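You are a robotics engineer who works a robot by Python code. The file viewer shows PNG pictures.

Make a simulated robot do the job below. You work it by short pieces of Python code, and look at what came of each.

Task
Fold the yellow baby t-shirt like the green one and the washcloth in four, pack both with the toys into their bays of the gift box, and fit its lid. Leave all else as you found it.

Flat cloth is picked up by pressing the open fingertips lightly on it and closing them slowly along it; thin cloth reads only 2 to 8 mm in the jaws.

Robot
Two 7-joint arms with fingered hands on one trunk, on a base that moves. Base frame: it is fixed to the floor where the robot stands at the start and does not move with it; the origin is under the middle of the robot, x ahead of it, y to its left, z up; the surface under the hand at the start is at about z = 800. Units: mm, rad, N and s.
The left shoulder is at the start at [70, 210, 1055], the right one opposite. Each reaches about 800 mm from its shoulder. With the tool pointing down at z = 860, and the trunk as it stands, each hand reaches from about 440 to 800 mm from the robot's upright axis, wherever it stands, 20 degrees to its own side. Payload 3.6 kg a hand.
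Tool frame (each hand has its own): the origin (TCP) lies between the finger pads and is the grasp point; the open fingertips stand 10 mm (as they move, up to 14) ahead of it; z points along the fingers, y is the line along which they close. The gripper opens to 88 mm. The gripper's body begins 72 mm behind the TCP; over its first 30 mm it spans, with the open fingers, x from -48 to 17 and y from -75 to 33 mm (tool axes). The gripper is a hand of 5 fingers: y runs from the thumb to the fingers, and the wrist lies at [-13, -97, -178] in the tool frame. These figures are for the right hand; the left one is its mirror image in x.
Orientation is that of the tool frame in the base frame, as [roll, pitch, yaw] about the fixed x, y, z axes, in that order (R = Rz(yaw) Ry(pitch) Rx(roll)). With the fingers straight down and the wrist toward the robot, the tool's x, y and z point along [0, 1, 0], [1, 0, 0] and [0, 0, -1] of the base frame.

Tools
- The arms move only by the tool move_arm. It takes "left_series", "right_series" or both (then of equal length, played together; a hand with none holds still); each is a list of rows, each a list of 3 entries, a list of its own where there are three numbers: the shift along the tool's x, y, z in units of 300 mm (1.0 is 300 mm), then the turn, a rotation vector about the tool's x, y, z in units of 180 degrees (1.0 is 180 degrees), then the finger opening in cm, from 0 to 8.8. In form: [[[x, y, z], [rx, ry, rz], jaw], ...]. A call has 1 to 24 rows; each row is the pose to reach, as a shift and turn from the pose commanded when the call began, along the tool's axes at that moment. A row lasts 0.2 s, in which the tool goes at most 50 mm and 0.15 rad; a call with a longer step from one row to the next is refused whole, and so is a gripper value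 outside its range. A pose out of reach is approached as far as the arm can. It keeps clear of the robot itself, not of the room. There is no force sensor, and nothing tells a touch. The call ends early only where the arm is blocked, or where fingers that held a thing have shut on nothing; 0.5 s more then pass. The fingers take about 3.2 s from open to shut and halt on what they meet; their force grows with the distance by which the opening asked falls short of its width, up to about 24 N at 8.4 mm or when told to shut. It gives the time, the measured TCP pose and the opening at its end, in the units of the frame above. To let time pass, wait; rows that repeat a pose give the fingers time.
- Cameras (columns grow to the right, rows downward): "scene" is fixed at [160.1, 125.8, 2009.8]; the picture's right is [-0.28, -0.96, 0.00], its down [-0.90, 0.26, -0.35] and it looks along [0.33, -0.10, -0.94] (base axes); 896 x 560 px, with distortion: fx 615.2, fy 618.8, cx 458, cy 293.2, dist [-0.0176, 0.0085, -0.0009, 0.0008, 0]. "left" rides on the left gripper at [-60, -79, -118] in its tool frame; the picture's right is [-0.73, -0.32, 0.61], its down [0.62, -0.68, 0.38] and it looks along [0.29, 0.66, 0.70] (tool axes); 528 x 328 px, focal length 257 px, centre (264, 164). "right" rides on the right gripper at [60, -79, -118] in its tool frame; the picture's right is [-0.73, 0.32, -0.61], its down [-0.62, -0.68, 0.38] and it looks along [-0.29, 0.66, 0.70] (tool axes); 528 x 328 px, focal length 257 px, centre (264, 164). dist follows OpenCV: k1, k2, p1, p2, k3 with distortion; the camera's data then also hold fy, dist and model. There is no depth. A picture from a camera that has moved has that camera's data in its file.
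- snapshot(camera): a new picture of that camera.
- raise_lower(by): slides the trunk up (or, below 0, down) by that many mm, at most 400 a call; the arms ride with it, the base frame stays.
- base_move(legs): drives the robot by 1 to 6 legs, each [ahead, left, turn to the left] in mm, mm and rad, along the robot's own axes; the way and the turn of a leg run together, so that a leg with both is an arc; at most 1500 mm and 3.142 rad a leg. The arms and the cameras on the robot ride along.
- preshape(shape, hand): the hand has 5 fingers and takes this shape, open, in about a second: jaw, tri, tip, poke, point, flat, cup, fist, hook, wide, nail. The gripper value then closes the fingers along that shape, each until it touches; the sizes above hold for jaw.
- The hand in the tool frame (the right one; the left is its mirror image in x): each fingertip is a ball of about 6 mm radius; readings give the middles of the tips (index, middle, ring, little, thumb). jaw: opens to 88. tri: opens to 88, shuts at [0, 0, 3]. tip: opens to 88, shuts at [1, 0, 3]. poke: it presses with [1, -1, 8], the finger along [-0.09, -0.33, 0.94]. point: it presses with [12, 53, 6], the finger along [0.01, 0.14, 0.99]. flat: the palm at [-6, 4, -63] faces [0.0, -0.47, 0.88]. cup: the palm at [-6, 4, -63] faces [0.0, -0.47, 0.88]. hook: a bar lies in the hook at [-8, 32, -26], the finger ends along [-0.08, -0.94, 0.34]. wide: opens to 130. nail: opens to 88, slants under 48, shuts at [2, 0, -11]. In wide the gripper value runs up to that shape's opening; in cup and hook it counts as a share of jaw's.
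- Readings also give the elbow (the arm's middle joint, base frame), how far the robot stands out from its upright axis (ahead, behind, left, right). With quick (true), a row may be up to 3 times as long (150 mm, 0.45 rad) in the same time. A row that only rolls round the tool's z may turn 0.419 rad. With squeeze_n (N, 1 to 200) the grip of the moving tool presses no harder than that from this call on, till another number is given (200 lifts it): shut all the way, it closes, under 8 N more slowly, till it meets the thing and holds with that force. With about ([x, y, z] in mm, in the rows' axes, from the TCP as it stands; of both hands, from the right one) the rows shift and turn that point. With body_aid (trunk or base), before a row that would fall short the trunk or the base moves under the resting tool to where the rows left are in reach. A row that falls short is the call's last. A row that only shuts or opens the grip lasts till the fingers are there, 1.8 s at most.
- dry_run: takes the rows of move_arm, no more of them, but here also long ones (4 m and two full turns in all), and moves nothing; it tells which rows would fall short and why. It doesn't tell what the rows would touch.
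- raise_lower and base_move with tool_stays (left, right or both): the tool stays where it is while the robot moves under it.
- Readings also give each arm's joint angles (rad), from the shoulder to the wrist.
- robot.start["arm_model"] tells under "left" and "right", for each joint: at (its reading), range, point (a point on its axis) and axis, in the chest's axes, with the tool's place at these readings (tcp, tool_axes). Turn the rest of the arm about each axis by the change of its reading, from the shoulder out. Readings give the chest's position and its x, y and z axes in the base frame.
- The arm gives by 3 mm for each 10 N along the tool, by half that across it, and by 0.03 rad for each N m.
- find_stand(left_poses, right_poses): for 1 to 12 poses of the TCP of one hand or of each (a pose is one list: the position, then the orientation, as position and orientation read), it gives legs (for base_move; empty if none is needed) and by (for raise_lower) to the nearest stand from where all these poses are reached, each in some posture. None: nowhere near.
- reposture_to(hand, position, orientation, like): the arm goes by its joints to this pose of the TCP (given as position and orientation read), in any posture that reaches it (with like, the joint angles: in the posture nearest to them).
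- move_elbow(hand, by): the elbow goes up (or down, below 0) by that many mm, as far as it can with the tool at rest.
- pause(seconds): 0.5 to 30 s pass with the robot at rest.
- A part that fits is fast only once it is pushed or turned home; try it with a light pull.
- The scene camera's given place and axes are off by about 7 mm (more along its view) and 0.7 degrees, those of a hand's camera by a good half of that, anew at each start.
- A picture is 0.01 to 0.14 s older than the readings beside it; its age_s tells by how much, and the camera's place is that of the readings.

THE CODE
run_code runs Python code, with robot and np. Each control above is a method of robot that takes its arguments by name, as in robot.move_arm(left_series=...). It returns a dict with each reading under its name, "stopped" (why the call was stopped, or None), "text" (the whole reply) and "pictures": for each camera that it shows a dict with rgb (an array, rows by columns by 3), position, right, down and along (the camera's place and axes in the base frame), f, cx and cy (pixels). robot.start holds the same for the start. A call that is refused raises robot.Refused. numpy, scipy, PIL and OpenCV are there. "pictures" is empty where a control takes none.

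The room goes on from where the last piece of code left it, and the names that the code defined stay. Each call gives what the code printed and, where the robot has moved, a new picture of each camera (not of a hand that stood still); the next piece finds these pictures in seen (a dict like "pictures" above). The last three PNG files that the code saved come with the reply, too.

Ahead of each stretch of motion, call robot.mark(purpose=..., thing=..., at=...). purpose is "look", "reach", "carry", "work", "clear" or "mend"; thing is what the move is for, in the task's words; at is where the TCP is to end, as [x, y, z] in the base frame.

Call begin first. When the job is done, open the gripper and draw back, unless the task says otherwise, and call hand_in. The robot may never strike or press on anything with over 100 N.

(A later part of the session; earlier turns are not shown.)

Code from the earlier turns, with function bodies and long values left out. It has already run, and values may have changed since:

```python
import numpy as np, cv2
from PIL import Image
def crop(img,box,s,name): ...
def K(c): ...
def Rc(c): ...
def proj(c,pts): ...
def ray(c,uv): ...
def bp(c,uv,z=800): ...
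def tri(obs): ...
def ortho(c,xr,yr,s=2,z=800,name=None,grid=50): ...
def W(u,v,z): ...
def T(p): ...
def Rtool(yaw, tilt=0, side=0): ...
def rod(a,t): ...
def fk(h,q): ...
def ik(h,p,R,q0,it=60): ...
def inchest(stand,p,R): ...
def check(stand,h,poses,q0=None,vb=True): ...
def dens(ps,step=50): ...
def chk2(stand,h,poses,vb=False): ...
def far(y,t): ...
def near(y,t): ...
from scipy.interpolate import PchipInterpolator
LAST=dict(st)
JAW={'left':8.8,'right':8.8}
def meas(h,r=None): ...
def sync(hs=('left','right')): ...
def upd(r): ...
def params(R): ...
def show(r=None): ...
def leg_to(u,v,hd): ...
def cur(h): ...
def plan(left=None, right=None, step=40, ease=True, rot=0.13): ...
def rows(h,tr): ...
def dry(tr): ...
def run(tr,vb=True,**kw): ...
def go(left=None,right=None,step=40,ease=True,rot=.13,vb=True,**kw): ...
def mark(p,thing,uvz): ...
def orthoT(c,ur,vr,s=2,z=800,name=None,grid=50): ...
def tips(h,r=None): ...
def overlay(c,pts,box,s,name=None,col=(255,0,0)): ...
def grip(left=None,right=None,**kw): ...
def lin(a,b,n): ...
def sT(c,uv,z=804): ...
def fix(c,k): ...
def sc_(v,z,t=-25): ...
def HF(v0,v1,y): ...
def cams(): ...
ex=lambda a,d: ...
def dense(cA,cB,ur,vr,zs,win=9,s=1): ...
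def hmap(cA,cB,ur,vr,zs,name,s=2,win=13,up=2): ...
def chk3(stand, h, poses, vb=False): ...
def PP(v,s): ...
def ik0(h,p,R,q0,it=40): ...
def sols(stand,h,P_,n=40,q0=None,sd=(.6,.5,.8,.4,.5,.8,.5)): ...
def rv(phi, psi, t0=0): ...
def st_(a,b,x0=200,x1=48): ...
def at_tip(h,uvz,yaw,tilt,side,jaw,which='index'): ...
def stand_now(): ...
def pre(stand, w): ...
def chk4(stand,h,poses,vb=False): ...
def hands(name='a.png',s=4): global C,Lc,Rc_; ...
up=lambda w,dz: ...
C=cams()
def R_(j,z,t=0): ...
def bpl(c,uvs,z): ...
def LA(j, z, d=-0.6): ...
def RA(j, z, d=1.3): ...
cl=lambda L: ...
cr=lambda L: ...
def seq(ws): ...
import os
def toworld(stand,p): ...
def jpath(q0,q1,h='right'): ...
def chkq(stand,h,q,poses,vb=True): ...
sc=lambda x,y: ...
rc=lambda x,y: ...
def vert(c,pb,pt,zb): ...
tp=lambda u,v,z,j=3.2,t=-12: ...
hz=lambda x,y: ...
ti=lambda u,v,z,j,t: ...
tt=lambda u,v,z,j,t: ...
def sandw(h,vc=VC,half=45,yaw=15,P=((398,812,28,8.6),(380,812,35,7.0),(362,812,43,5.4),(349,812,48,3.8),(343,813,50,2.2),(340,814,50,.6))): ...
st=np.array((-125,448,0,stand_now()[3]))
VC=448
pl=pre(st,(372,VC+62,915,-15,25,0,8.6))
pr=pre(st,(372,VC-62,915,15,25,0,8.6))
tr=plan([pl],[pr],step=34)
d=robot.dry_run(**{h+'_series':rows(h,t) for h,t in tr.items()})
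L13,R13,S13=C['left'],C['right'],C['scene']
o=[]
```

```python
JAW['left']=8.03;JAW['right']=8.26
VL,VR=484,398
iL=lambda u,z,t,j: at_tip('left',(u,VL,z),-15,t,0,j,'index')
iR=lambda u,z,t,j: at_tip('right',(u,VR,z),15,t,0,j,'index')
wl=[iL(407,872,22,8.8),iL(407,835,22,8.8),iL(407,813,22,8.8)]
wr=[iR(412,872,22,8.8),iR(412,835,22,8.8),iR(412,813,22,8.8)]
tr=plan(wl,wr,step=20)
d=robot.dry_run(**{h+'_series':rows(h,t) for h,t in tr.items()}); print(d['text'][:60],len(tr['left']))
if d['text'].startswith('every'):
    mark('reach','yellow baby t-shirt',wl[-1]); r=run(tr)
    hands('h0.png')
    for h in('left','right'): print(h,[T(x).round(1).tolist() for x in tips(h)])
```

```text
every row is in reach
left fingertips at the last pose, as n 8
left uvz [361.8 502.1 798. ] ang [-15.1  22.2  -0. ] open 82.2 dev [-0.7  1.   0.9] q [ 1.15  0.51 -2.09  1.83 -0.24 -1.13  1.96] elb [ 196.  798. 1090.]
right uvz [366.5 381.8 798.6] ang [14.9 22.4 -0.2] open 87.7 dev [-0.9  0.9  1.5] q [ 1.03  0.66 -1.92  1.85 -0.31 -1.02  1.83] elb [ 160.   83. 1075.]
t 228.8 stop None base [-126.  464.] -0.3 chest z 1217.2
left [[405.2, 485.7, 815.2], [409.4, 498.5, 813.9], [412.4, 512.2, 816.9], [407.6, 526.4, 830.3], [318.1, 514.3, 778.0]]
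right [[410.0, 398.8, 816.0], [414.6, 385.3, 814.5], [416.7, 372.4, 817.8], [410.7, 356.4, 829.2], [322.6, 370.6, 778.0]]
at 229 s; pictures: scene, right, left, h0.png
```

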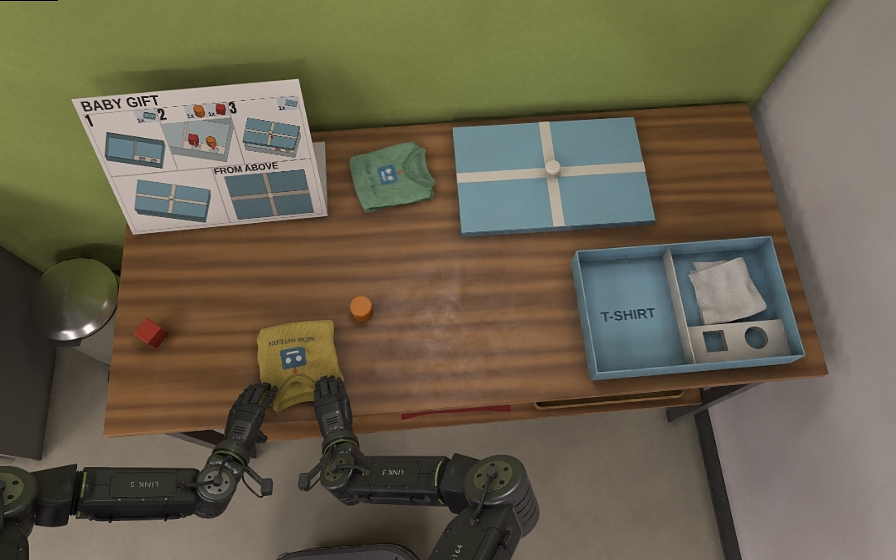

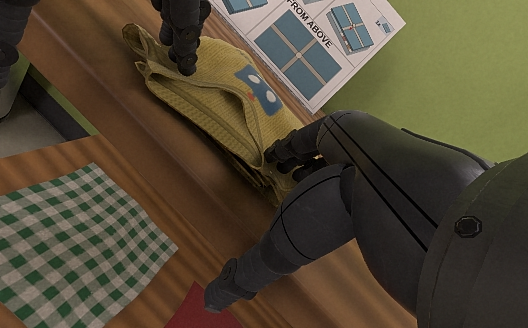

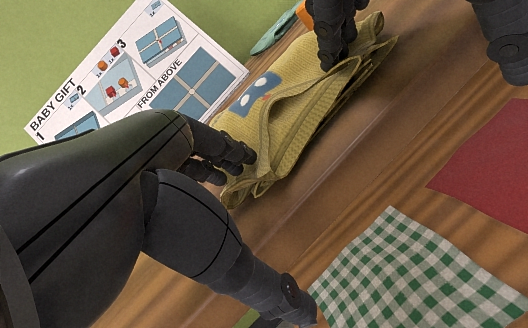

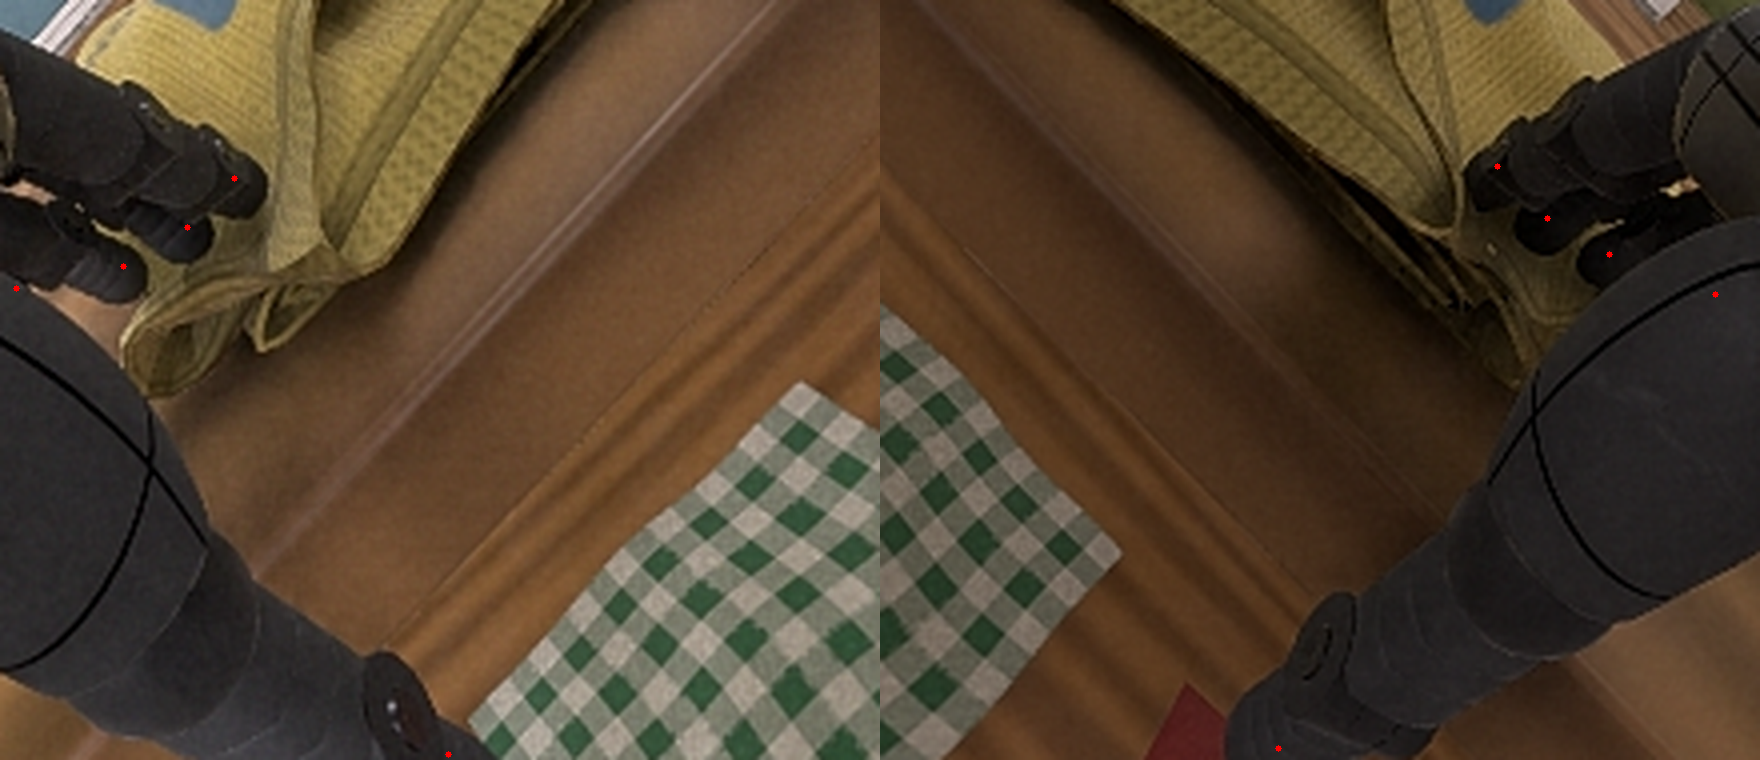

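```python
hl=lambda x,y:(x/4+190-.5,y/4+110-.5)
print('edge L',[T(bp(C['left'],hl(*x),799)).round(1) for x in ((780,10),(330,490))],'R',[T(bp(C['right'],hz(*x),799)).round(1) for x in ((920,10),(1300,385))])
P=np.array([(412,810.5,22,8.8),(395,810.3,30,8.0),(378,810.3,38,6.6),(362,810.3,45,5.0),(349,810.5,50,3.4),(341,811.5,50,1.9),(338,813,50,0.6),(338,813.5,50,0)])
jj=np.r_[8.8,8.55,np.arange(8.1,0,-.5),0]
f=PchipInterpolator(P[::-1,3],P[::-1,:3]); Q=f(jj)
tr={'left':np.array([iL(u-(5 if u>370 else 3+2*(u-338)/32),z,t,j) for (u,z,t),j in zip(Q,jj)]),'right':np.array([iR(u,z,t,j) for (u,z,t),j in zip(Q,jj)])}
for h in tr: tr[h]=np.vstack([tr[h],tr[h][-1]])
d=robot.dry_run(**{h+'_series':rows(h,t) for h,t in tr.items()}); print(d['text'][:60],len(tr['left']))
if d['text'].startswith('every'):
    mark('reach','yellow baby t-shirt',tr['left'][-1]); r=run(tr,squeeze_n=200)
    hands('h0.png')
    for h in('left','right'): print(h,[T(x).round(1).tolist() for x in tips(h)])
    orthoT(C['scene'],(260,540),(320,580),4,810,'a.png',grid=20)
```

```text
edge L [array([344.1, 419.7, 799. ]), array([342.5, 504. , 799. ])] R [array([342.5, 463.9, 799. ]), array([345.4, 399.2, 799. ])]
every row is in reach
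left fingertips at the last pose, as n 21
left uvz [329.3 491.8 811.8] ang [-15.2  50.    0.1] open 0.0 dev [-1.1  1.4  1. ] q [ 0.56  0.57 -1.67  1.74 -1.12 -1.18  1.96] elb [ 90. 812. 985.]
right uvz [332.1 392.5 812.4] ang [15.  50.3 -0.3] open 0.0 dev [-1.2  0.9  1.6] q [ 0.64  0.66 -1.76  1.77 -1.12 -1.2   2.06] elb [  95.   86. 1006.]
t 233.9 stop None base [-126.  464.] -0.3 chest z 1217.6
left [[334.8, 485.1, 813.2], [339.2, 497.5, 812.2], [334.7, 514.1, 809.3], [331.8, 527.9, 818.4], [327.5, 492.5, 803.0]]
right [[337.6, 398.8, 814.2], [341.6, 382.4, 813.4], [339.5, 371.1, 812.4], [334.3, 355.7, 819.1], [330.1, 390.1, 803.5]]
at 234 s; pictures: scene, right, left, h0.png, a.png
```

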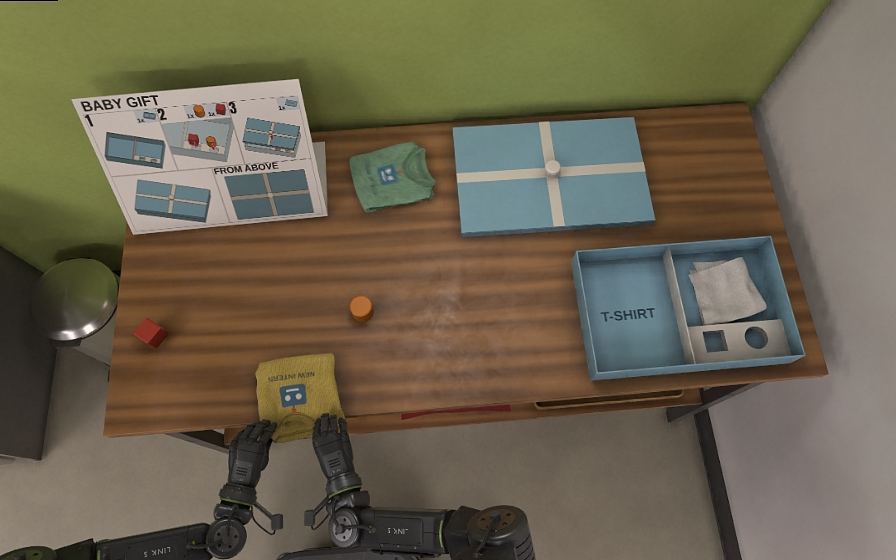

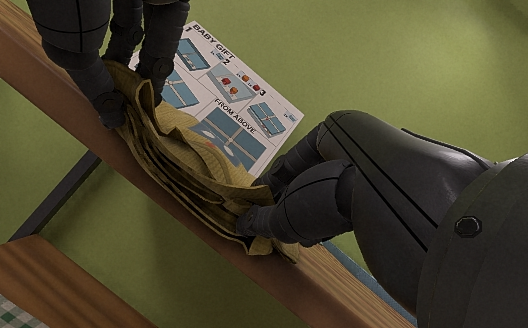

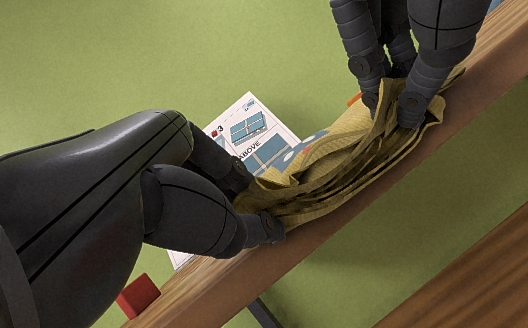

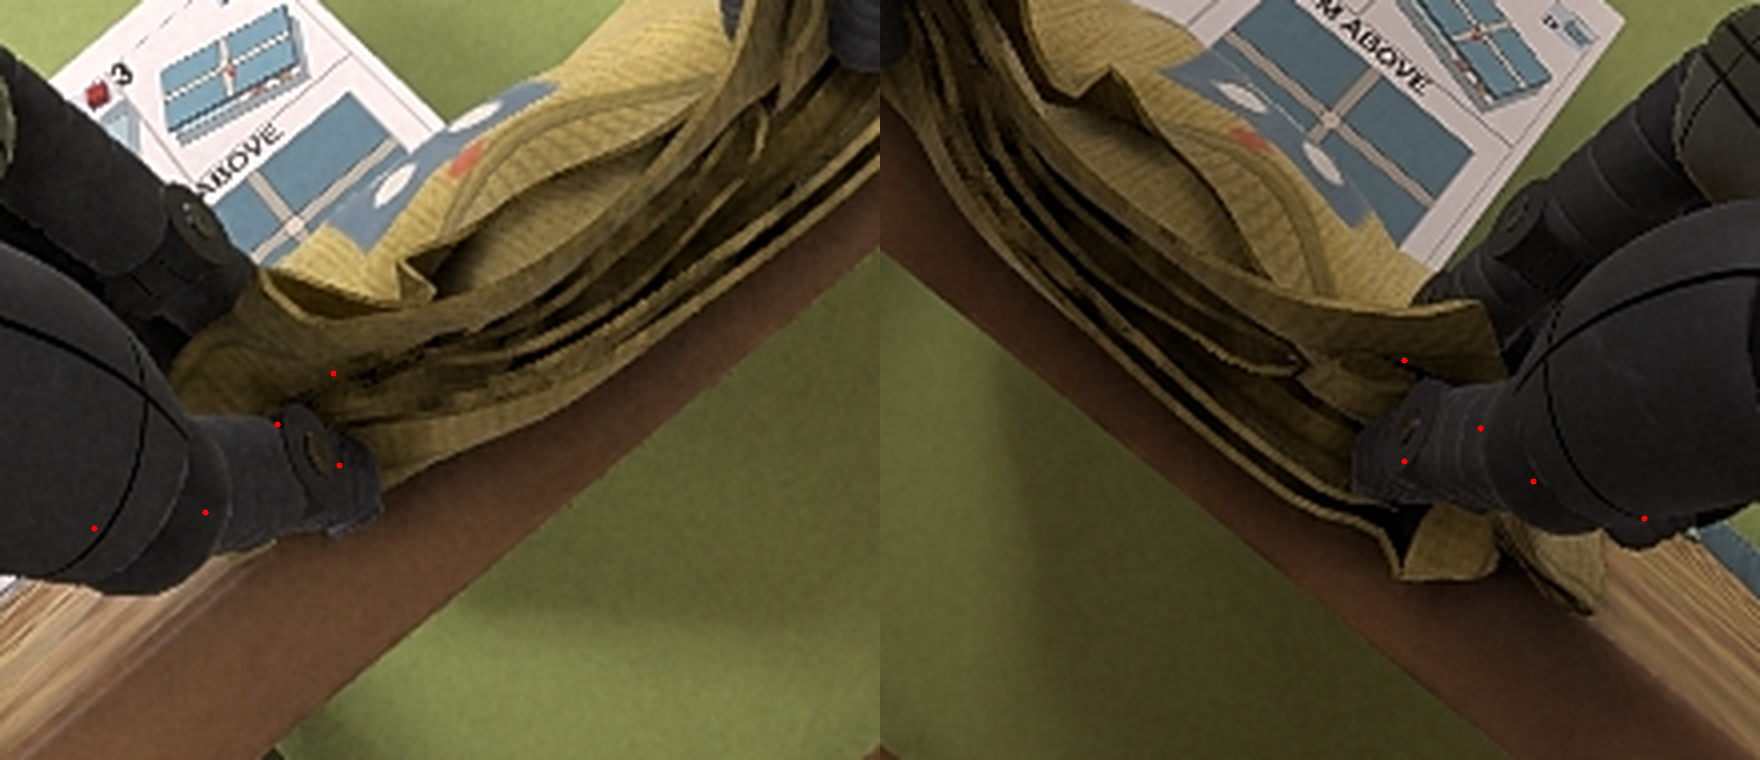

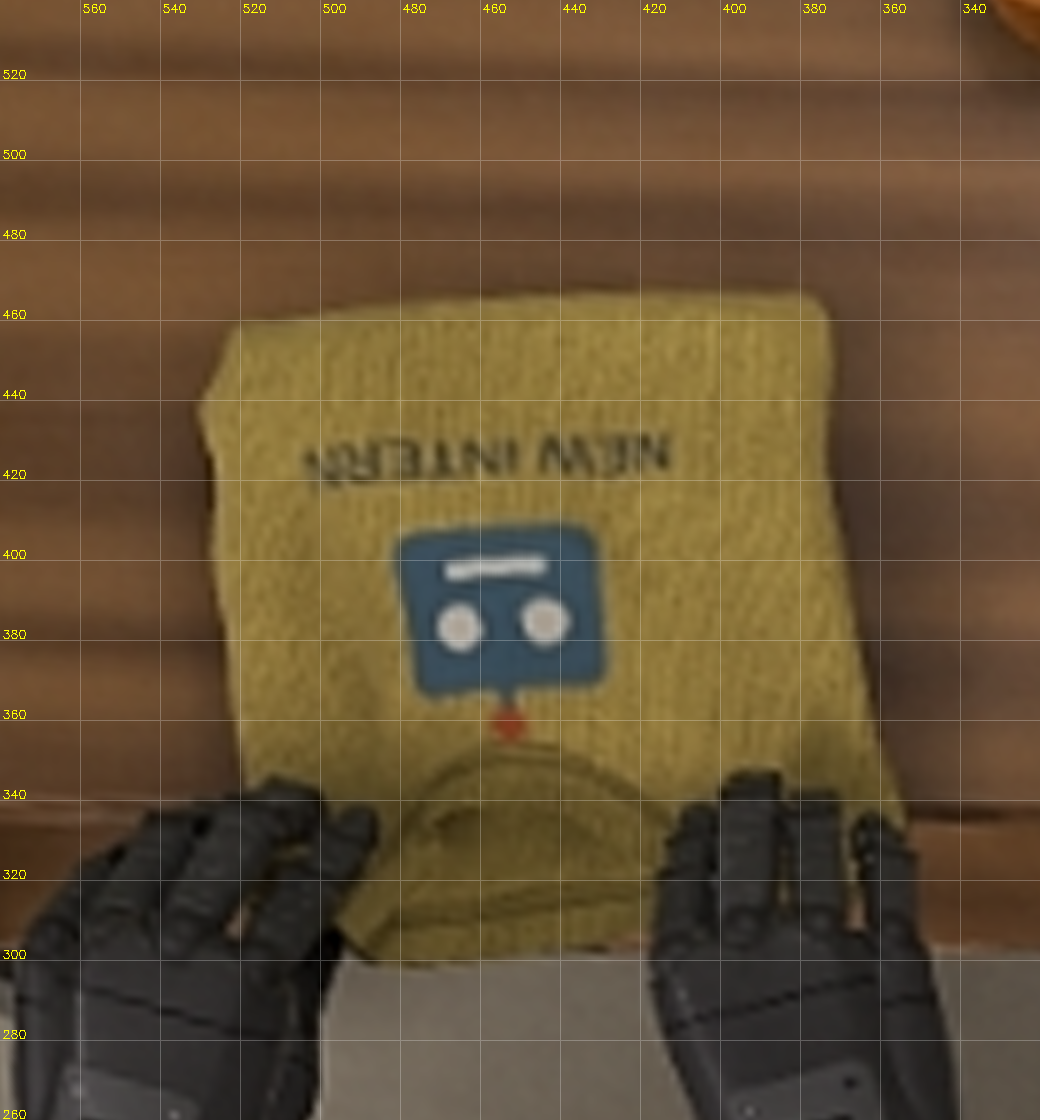

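```python
L14,R14=C['left'],C['right']
def zoom(c,box,s,g=1.0):
    x0,y0,x1,y1=box; a=(255*(c['rgb'][y0:y1,x0:x1]/255.)**g).astype(np.uint8)
    return np.array(Image.fromarray(a).resize(((x1-x0)*s,(y1-y0)*s),Image.BICUBIC))
Image.fromarray(np.hstack([zoom(R14,(200,175,310,275),8,.55),zoom(L14,(365,55,475,155),8,.55)])).save('a.png')
Image.fromarray(np.hstack([zoom(L14,(220,170,330,270),8,.55),zoom(R14,(80,55,190,155),8,.55)])).save('b.png')
```

```text
at 234 s; pictures: a.png, b.png
```

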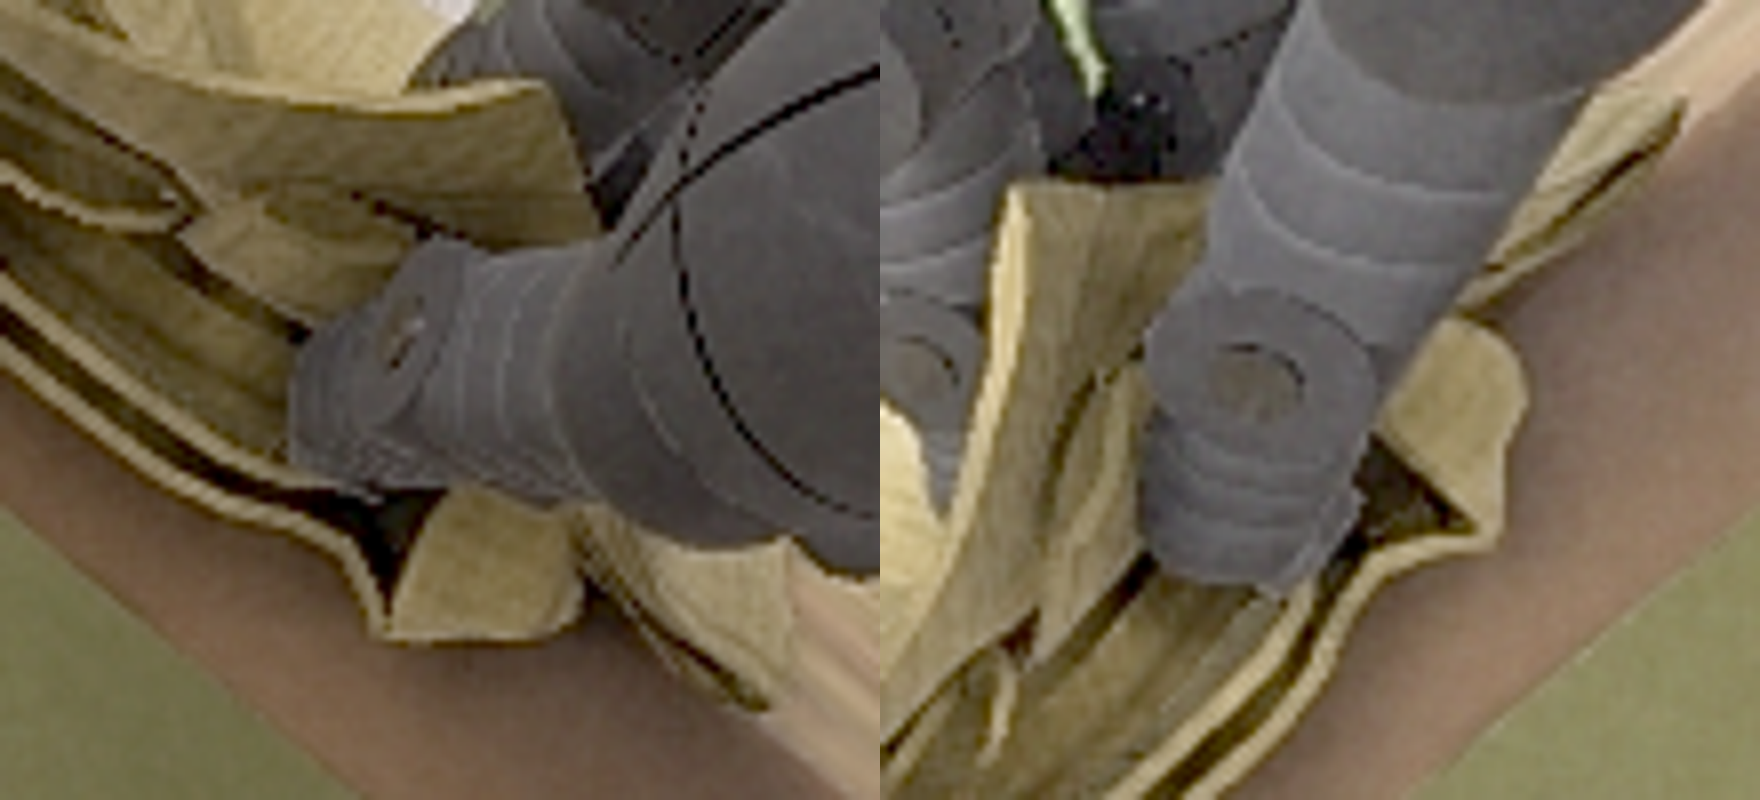

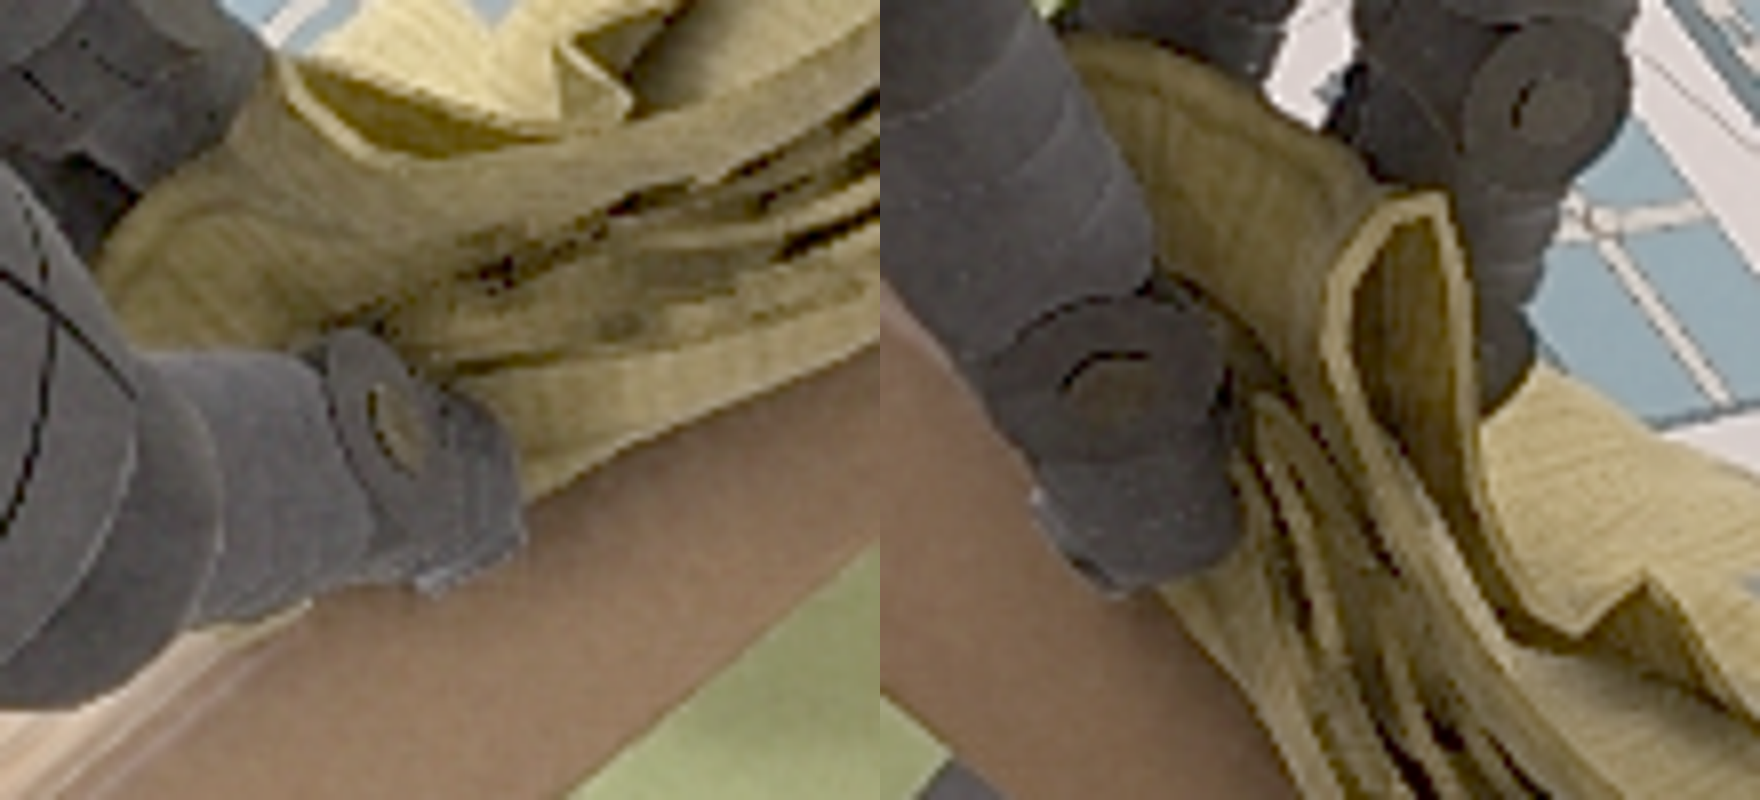

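```python
za=lambda x,y:(200+x/8-.5,175+y/8-.5); zb=lambda x,y:(365+(x-880)/8-.5,55+y/8-.5)
for n,a,b in (('hem corner',(385,635),(1495,540)),('shoulder',(765,708),(1683,105)),('thumb nail',(375,497),(1285,595)),('hem kink',(335,535),(1385,570))):
    p,e=tri([(R14,za(*a)),(L14,zb(*b))]); print(n,T(p).round(1),np.round(e,1))
print('hem corner z options',[T(bp(R14,za(385,635),z)).round(1) for z in (785,790,795,800)])
print('hem corner z options L',[T(bp(L14,zb(1495,540),z)).round(1) for z in (785,790,795,800)])
print('hem mid',[T(bp(R14,za(0,345),z)).round(1) for z in (785,790,795,800)])
```

```text
hem corner [329.3 380.5 789.4] [1.2 1.2]
shoulder [315.9 360.8 805.6] [0.1 0.1]
thumb nail [349.7 383.9 792.2] [1.7 1.7]
hem kink [328.8 388.  792.8] [1.1 1.1]
hem corner z options [array([353.1, 375.2, 785. ]), array([331.8, 380. , 790. ]), array([310.5, 384.7, 795. ]), array([289.1, 389.5, 800. ])]
hem corner z options L [array([342.1, 372.8, 785. ]), array([322.2, 384.6, 790. ]), array([302.3, 396.5, 795. ]), array([282.4, 408.3, 800. ])]
hem mid [array([346.8, 415.3, 785. ]), array([326.2, 415.1, 790. ]), array([305.7, 414.9, 795. ]), array([285.1, 414.7, 800. ])]
at 234 s; pictures: none, as the robot has not moved
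```

```python
VR=400
rowsR=[(338,815,46,.5),(340,817,41,1.05),(342,819,36,1.6),(344,821,32,2.15),(346,822,30,2.7),(348,823,30,3.25),(350,823,32,3.8),(353,822,37,4.3),(357,820,43,4.6),(360,816,48,4.6),(361,812,52,4.5),(361,810.5,52,4.3),
       (360,810.3,52,3.8),(357,810.3,52,3.3),(354,810.3,52,2.8),(351,810.3,52,2.3),(348,810.5,52,1.8),(345,810.8,52,1.3),(342,811.2,52,.8),(339,812,52,.3),(338,812.5,52,0),(338,812.5,52,0),(338,812.5,52,0)]
trR=np.array([iR(*x) for x in rowsR])
l=cur('left'); trL=np.array([l+np.r_[-0.7*(361-x[0])*(k>11),0,0,0,0,0,0] for k,x in enumerate(rowsR)])
for w in trR[[4,8,10,12,15,18,20]]:
    R=Rtool(*w[3:6]); print(T(W(*w[:3])+R@np.array([0,-(5*w[6]+7),3])).round(),end=' ')
tr={'left':trL,'right':trR}
d=robot.dry_run(**{h+'_series':rows(h,t) for h,t in tr.items()}); print(d['text'][:60],len(tr['left']))
if d['text'].startswith('every'):
    mark('mend','yellow baby t-shirt',trR[-1]); r=run(tr)
    hands('h0.png')
    for h in('left','right'): print(h,[T(x).round(1).tolist() for x in tips(h)])
    Image.fromarray(np.hstack([zoom(C['right'],(200,175,310,275),8,.55),zoom(C['left'],(355,45,465,145),8,.55)])).save('a.png')
```

```text
[314. 386. 802.] [317. 384. 780.] [328. 386. 766.] [331. 387. 770.] [331. 389. 782.] [331. 392. 795.] [332. 393. 802.] every row is in reach
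left fingertips at the last pose, as n 23
left uvz [313.5 491.1 811.1] ang [-15.2  49.9   0.1] open 0.0 dev [-0.8  0.7  0.3] q [ 0.52  0.58 -1.65  1.77 -1.15 -1.19  1.94] elb [ 78. 815. 979.]
right uvz [332.8 394.8 811.8] ang [15.  52.2 -0.2] open 0.2 dev [-0.7  1.2  2.2] q [ 0.6   0.65 -1.72  1.74 -1.18 -1.2   2.07] elb [ 87.  88. 999.]
t 240.3 stop None base [-126.  464.] -0.3 chest z 1217.4
left [[319.0, 484.5, 812.5], [323.4, 496.9, 811.5], [318.9, 513.4, 808.6], [316.0, 527.2, 817.7], [311.1, 492.3, 803.5]]
right [[339.4, 400.9, 815.6], [342.1, 385.7, 815.0], [342.2, 372.5, 813.1], [334.8, 358.0, 818.2], [329.0, 393.7, 802.5]]
at 241 s; pictures: scene, left, h0.png, a.png
```

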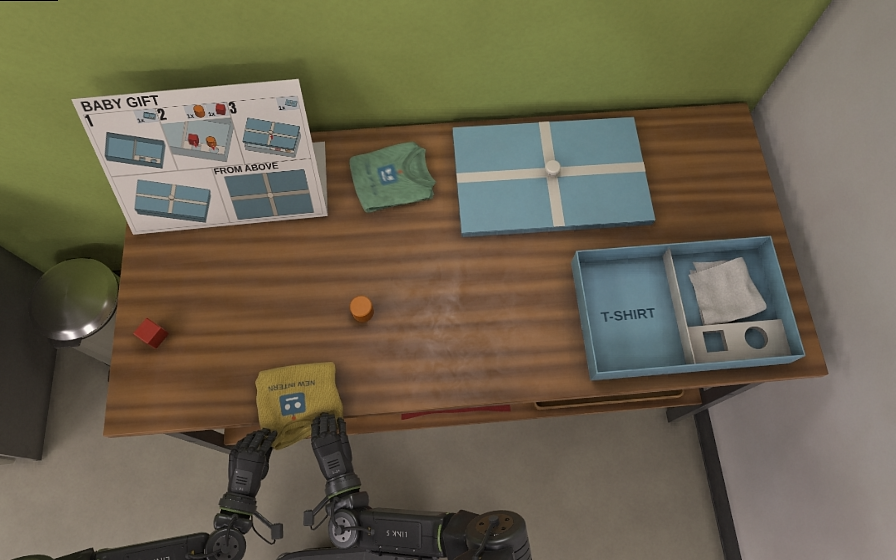

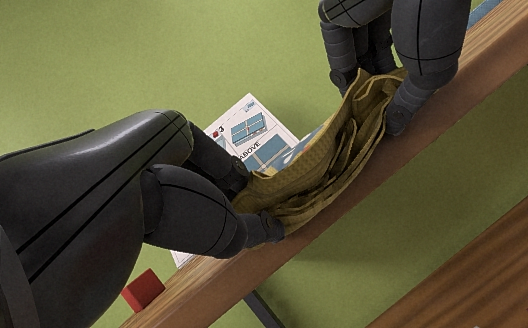

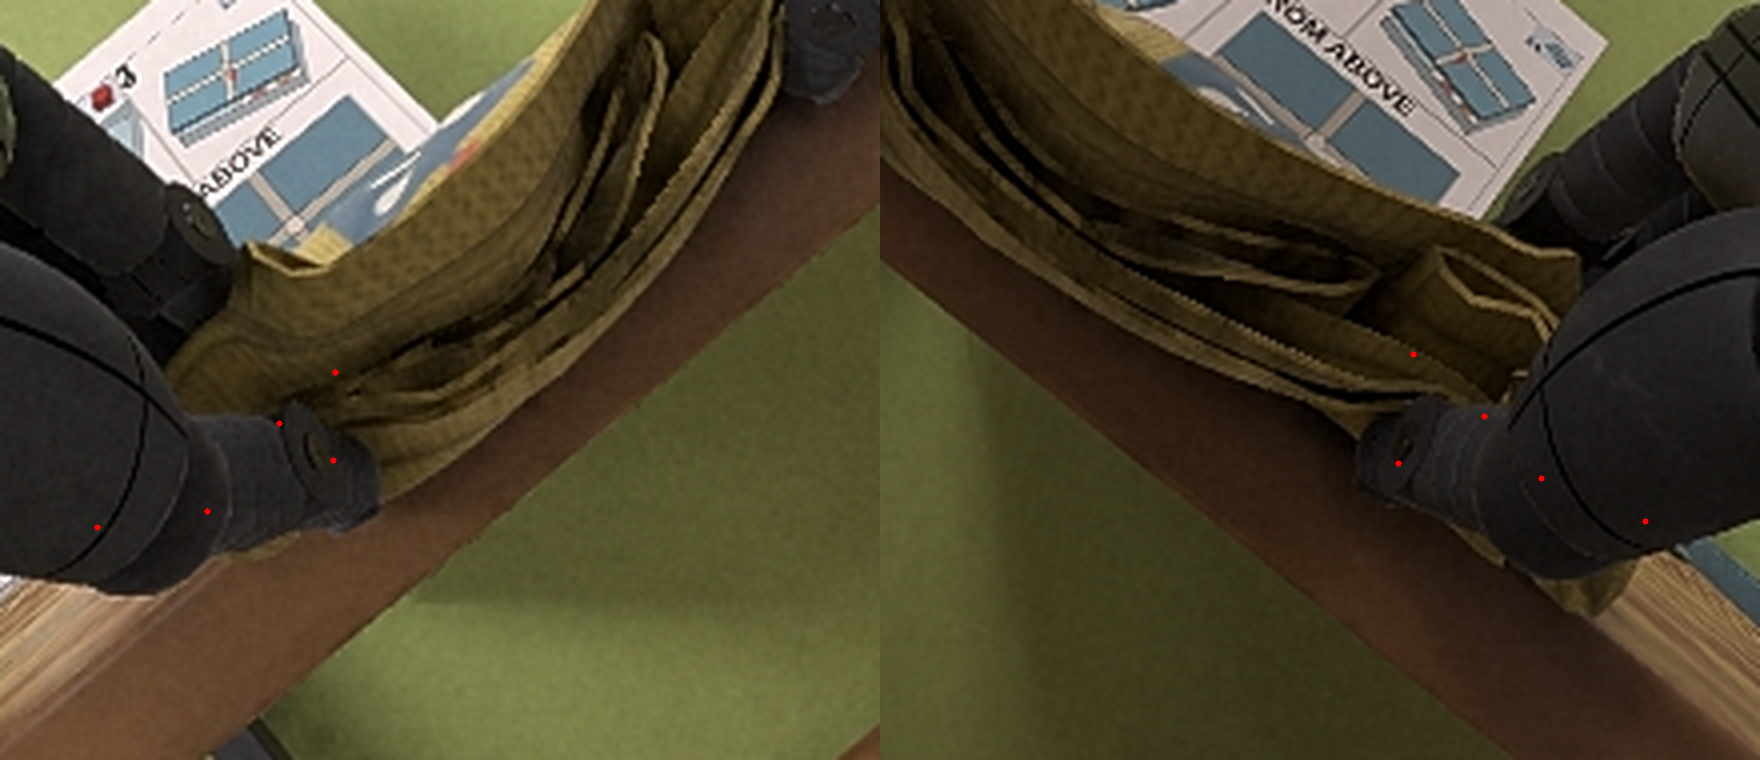

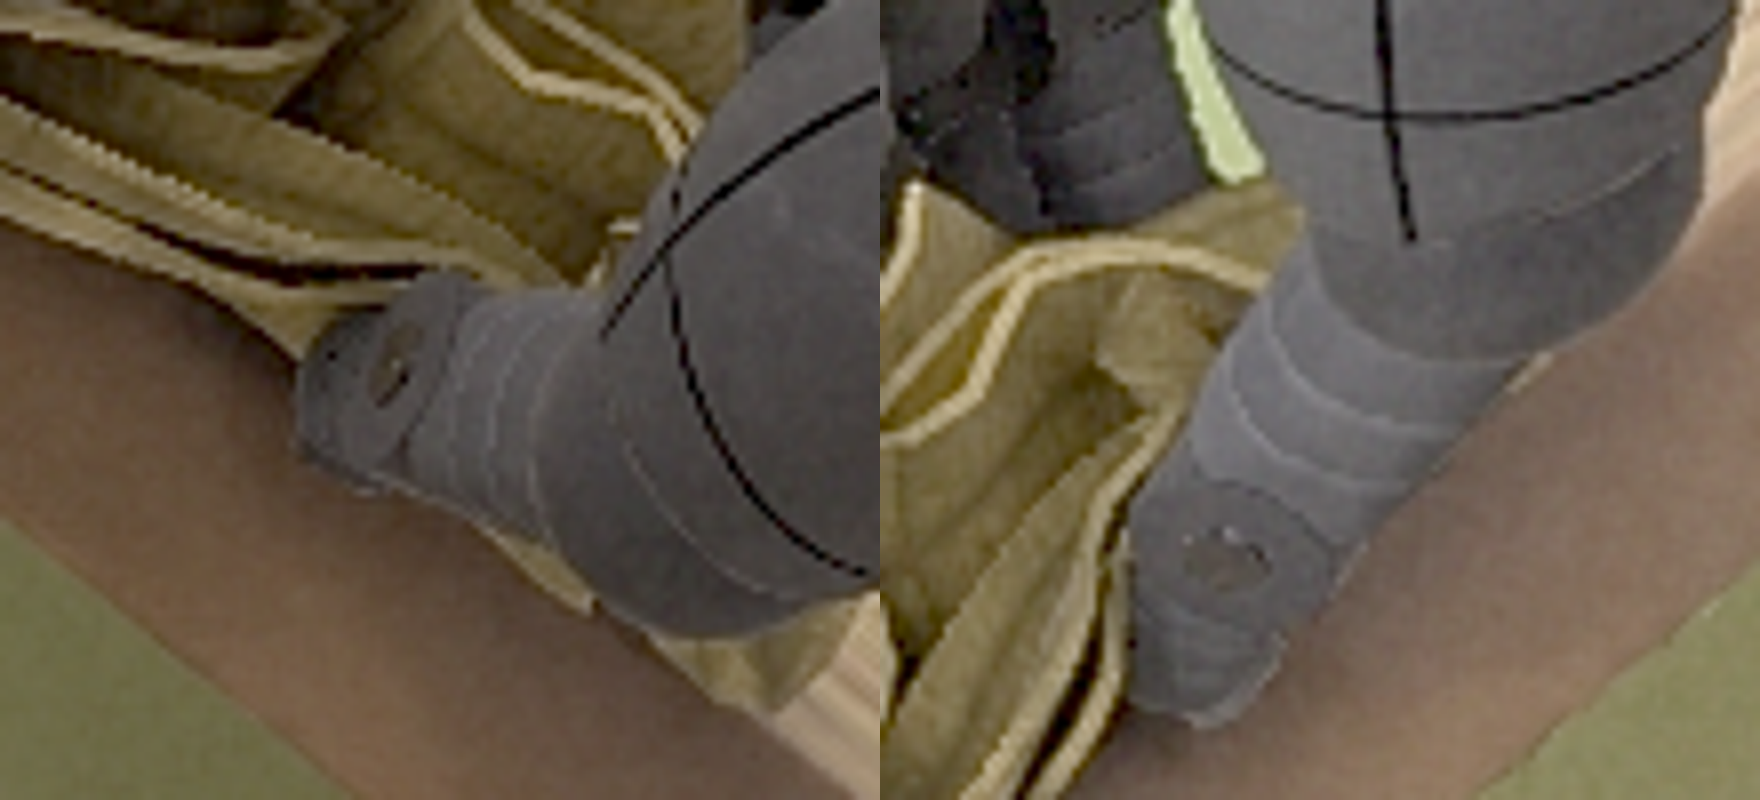

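```python
l=cur('left');r=cur('right');print(l.round(1),r.round(1))
vl,vr=l[1],r[1]
wr=[(338,vr,838,15,50,0,0),(362,vr,885,15,44,0,0),(400,vr,925,15,37,0,0),(425,vr,965,15,32,0,0),(440,vr,1005,15,30,0,0)]
wl=[(320,vl,843,-15,49,0,0),(349,vl,898,-15,44,0,0),(394,vl,942,-15,37,0,0),(423,vl,983,-15,32,0,0),(440,vl,1023,-15,30,0,0)]
tr=plan(wl,wr,step=26)
d=robot.dry_run(**{h+'_series':rows(h,t) for h,t in tr.items()}); print(d['text'][:160],len(tr['left']))
if d['text'].startswith('every'):
    mark('carry','yellow baby t-shirt',wl[-1]); r=run(tr)
    hands('h0.png')
    Image.fromarray(C['scene']['rgb'][290:470,200:400]).resize((1000,900),Image.BICUBIC).save('s0.png')
```

```text
[314.2 490.4 810.8 -15.   50.   -0.    0. ] [333.4 393.6 809.6  15.   52.    0.    0. ]
every row is in reach
left fingertips at the last pose, as now bent (base frame): [[532.0, 386.0, 1023.0], [538.0, 398.0, 1021.0], [538.0, 415.0, 1022.0], [539. 12
left uvz [ 439.6  491.5 1023.2] ang [-15.   30.2   0.1] open 0.0 dev [-0.4  1.1  0.2] q [ 1.1   0.62 -1.34  2.05  0.13 -1.2   1.26] elb [ 186.  827. 1104.]
right uvz [ 439.1  394.9 1005.8] ang [15. 30.  0.] open 0.0 dev [-0.9  1.2  0.8] q [ 1.18  0.74 -1.48  2.07  0.11 -1.09  1.37] elb [ 172.   64. 1127.]
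t 243.5 stop None base [-126.  464.] -0.3 chest z 1216.8
at 244 s; pictures: scene, right, left, h0.png, s0.png
```

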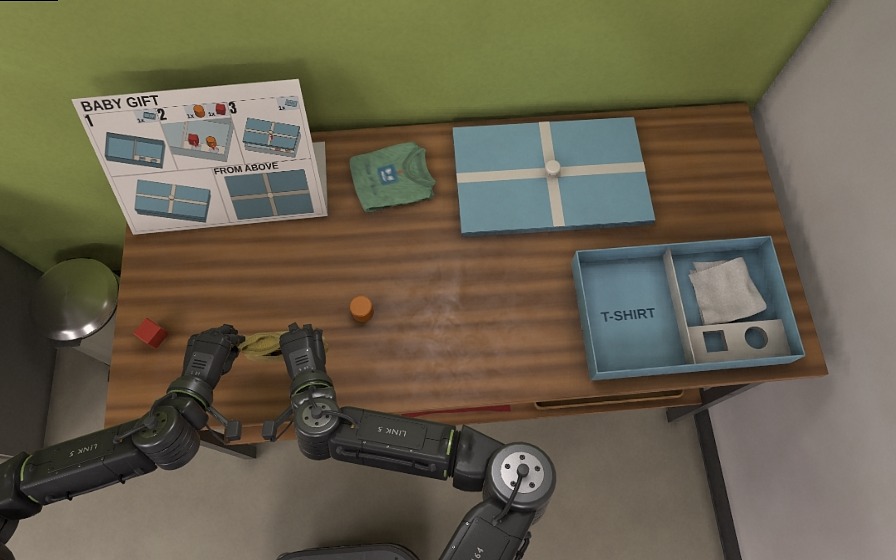

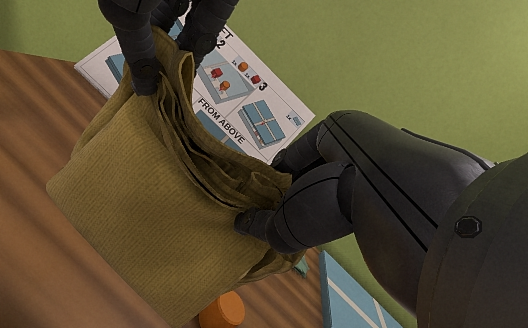

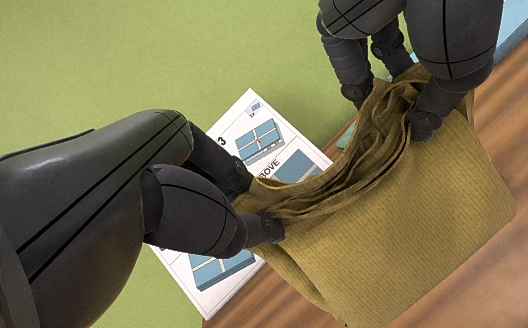

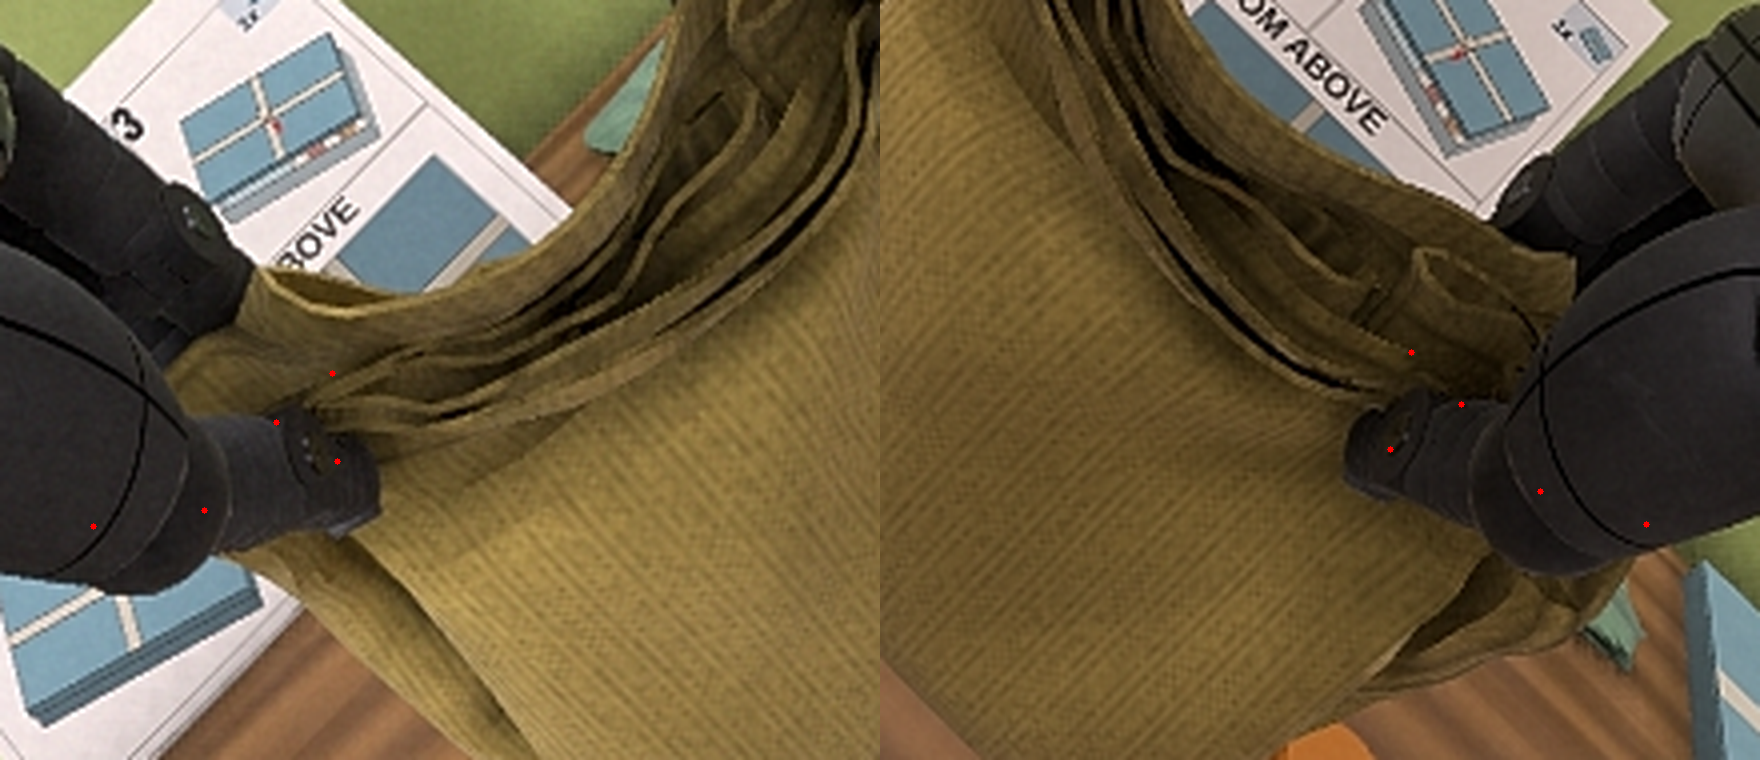

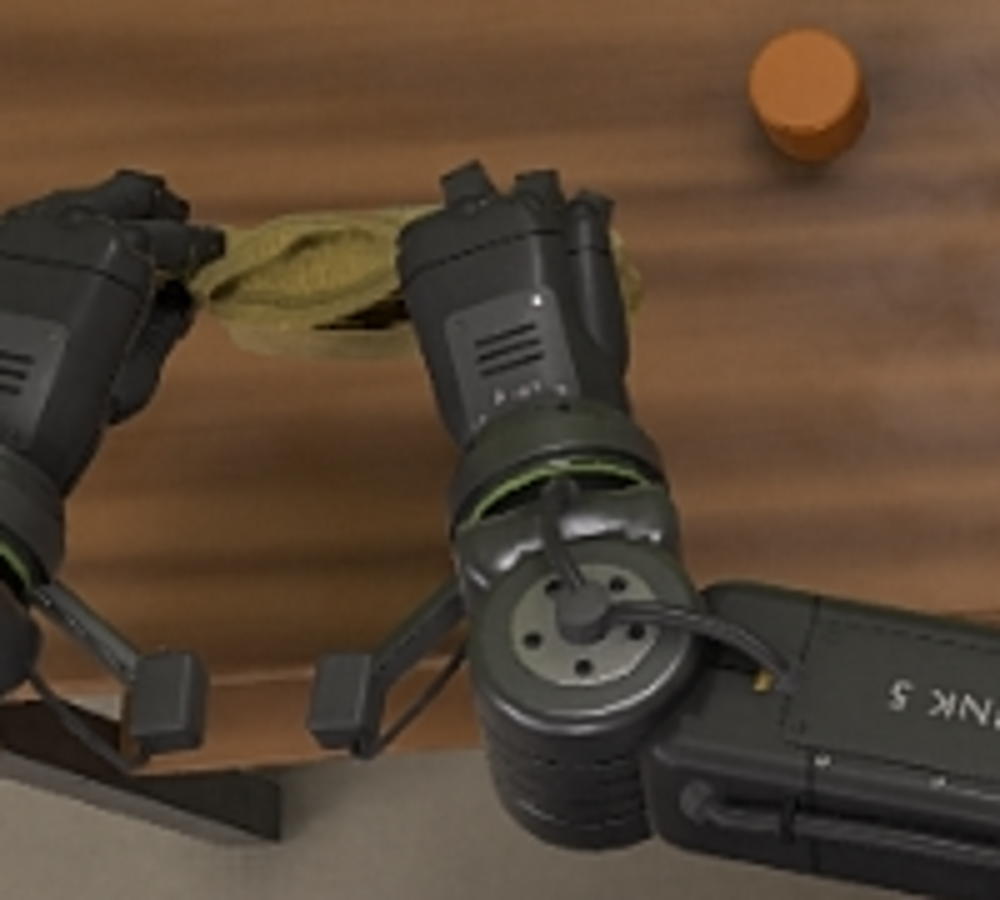

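```python
S15=C['scene']
print('skirting foot',[T(bp(S15,x,0)).round() for x in ((696,414),(720,558))])
for a,b in (((46,188),None),):
    pass
print('shirt bottom corners', [T(bp(C['right'],(46,188),z)).round() for z in (880,890,900)],[T(bp(C['left'],(516,213),z)).round() for z in (880,890,900)])
VM=-241
def laypath(h,vm=VM):
    sg=1 if h=='left' else -1
    P=[(560,1005,30),(592,945,30),(575,905,32),(535,868,32),(492,838,28)]
    off=[(0,18),(0,18),(-8,15),(-14,9),(-18,3)]
    return [(u+(o[0] if sg>0 else 0),vm+sg*48.4,z+(o[1] if sg>0 else 0),-sg*15,t,0,0) for (u,z,t),o in zip(P,off)]
for st in ((-40,-80,0),(-40,-80,-10),(-10,-80,-15),(-40,-130,0),(-60,-130,-8),(-20,-130,-10),(-40,-180,0)):
    st=np.array(st+(1217,))
    res=[]
    for h in('left','right'):
        m,q=chkq(st,h,LAST[h+'_joint angles'],laypath(h),False)
        el=[]
        q=np.array(LAST[h+'_joint angles'])
        for P_ in laypath(h):
            q,e,mg,ps=ik(h,*inchest(st,W(*P_[:3]),Rtool(*P_[3:6])),q,60); el.append(toworld(st,ps[3])[1])
        res.append((float(m),int(min(el))))
    print(st[:3],res)
```

```text
skirting foot [array([ 388., -649.,    0.]), array([ -43., -629.,    0.])]
shirt bottom corners [array([466., 518., 880.]), array([457., 513., 890.]), array([448., 508., 900.])] [array([445., 367., 880.]), array([438., 371., 890.]), array([431., 376., 900.])]
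[-40 -80   0] [(0.21, 114), (0.58, -543)]
[-40 -80 -10] [(0.1, 108), (0.74, -528)]
[-10 -80 -15] [(-0.13, 94), (0.69, -532)]
[ -40 -130    0] [(0.23, 100), (0.56, -569)]
[ -60 -130   -8] [(0.21, 96), (0.7, -547)]
[ -20 -130  -10] [(0.08, 93), (0.63, -562)]
[ -40 -180    0] [(0.27, 87), (0.51, -589)]
at 244 s; pictures: none, as the robot has not moved
```

```python
mark('carry','yellow baby t-shirt',(560,VM+48,1023))
r=upd(robot.base_move(legs=[leg_to(-55,-70,-3)])); print(r['stopped']); sync(); JAW['left']=JAW['right']=0; show()
wl=[laypath('left')[0],laypath('left')[1]]; wr=[laypath('right')[0],laypath('right')[1]]
wl[0]=(555,VM+48.4+12,1018,-15,30,0,0); wr[0]=(555,VM-48.4+12,1000,15,30,0,0)
wl[1]=(585,VM+48.4,978,-15,30,0,0); wr[1]=(585,VM-48.4,960,15,30,0,0)
tr=plan(wl,wr,step=28)
d=robot.dry_run(**{h+'_series':rows(h,t) for h,t in tr.items()}); print(d['text'][:160],len(tr['left']))
if d['text'].startswith('every') and not r['stopped']:
    r=run(tr)
    print('elbow',T(LAST['right_elbow']).round())
    hands('h0.png')
    Image.fromarray(C['scene']['rgb'][200:400,540:760]).resize((1100,1000),Image.BICUBIC).save('s0.png')
```

```text
None
left uvz [ 511.2  -74.2 1023.2] ang [-18.1  30.3   0. ] open 0.0 dev [0. 0. 0.] q [ 1.1   0.62 -1.34  2.05  0.13 -1.2   1.26] elb [ 277.  274. 1103.]
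right uvz [ 505.5 -170.7 1005.9] ang [11.8 30.1  0. ] open 0.0 dev [0. 0. 0.] q [ 1.18  0.74 -1.48  2.07  0.11 -1.09  1.37] elb [ 219. -487. 1127.]
t 247.5 stop None base [-54. -72.] -3.4 chest z 1216.8
every row is in reach
left fingertips at the last pose, as now bent (base frame): [[538.0, -314.0, 977.0], [544.0, -302.0, 976.0], [545.0, -286.0, 976.0], [546. 8
left uvz [ 585.1 -193.6  977.9] ang [-15.2  29.9   0.1] open 0.0 dev [ 0.1 -1.  -0.1] q [ 1.12  0.16 -1.38  1.43  0.02 -1.08  1.29] elb [ 307.  136. 1087.]
right uvz [ 585.2 -290.4  959.1] ang [14.9 29.9  0. ] open 0.0 dev [ 0.2 -1.  -0.9] q [ 1.17  0.88 -1.49  1.67  0.18 -0.5   1.25] elb [ 191. -517. 1134.]
t 250.5 stop None base [-54. -72.] -3.4 chest z 1216.5
elbow [ 191. -517. 1134.]
at 250 s; pictures: scene, right, left, h0.png, s0.png
```

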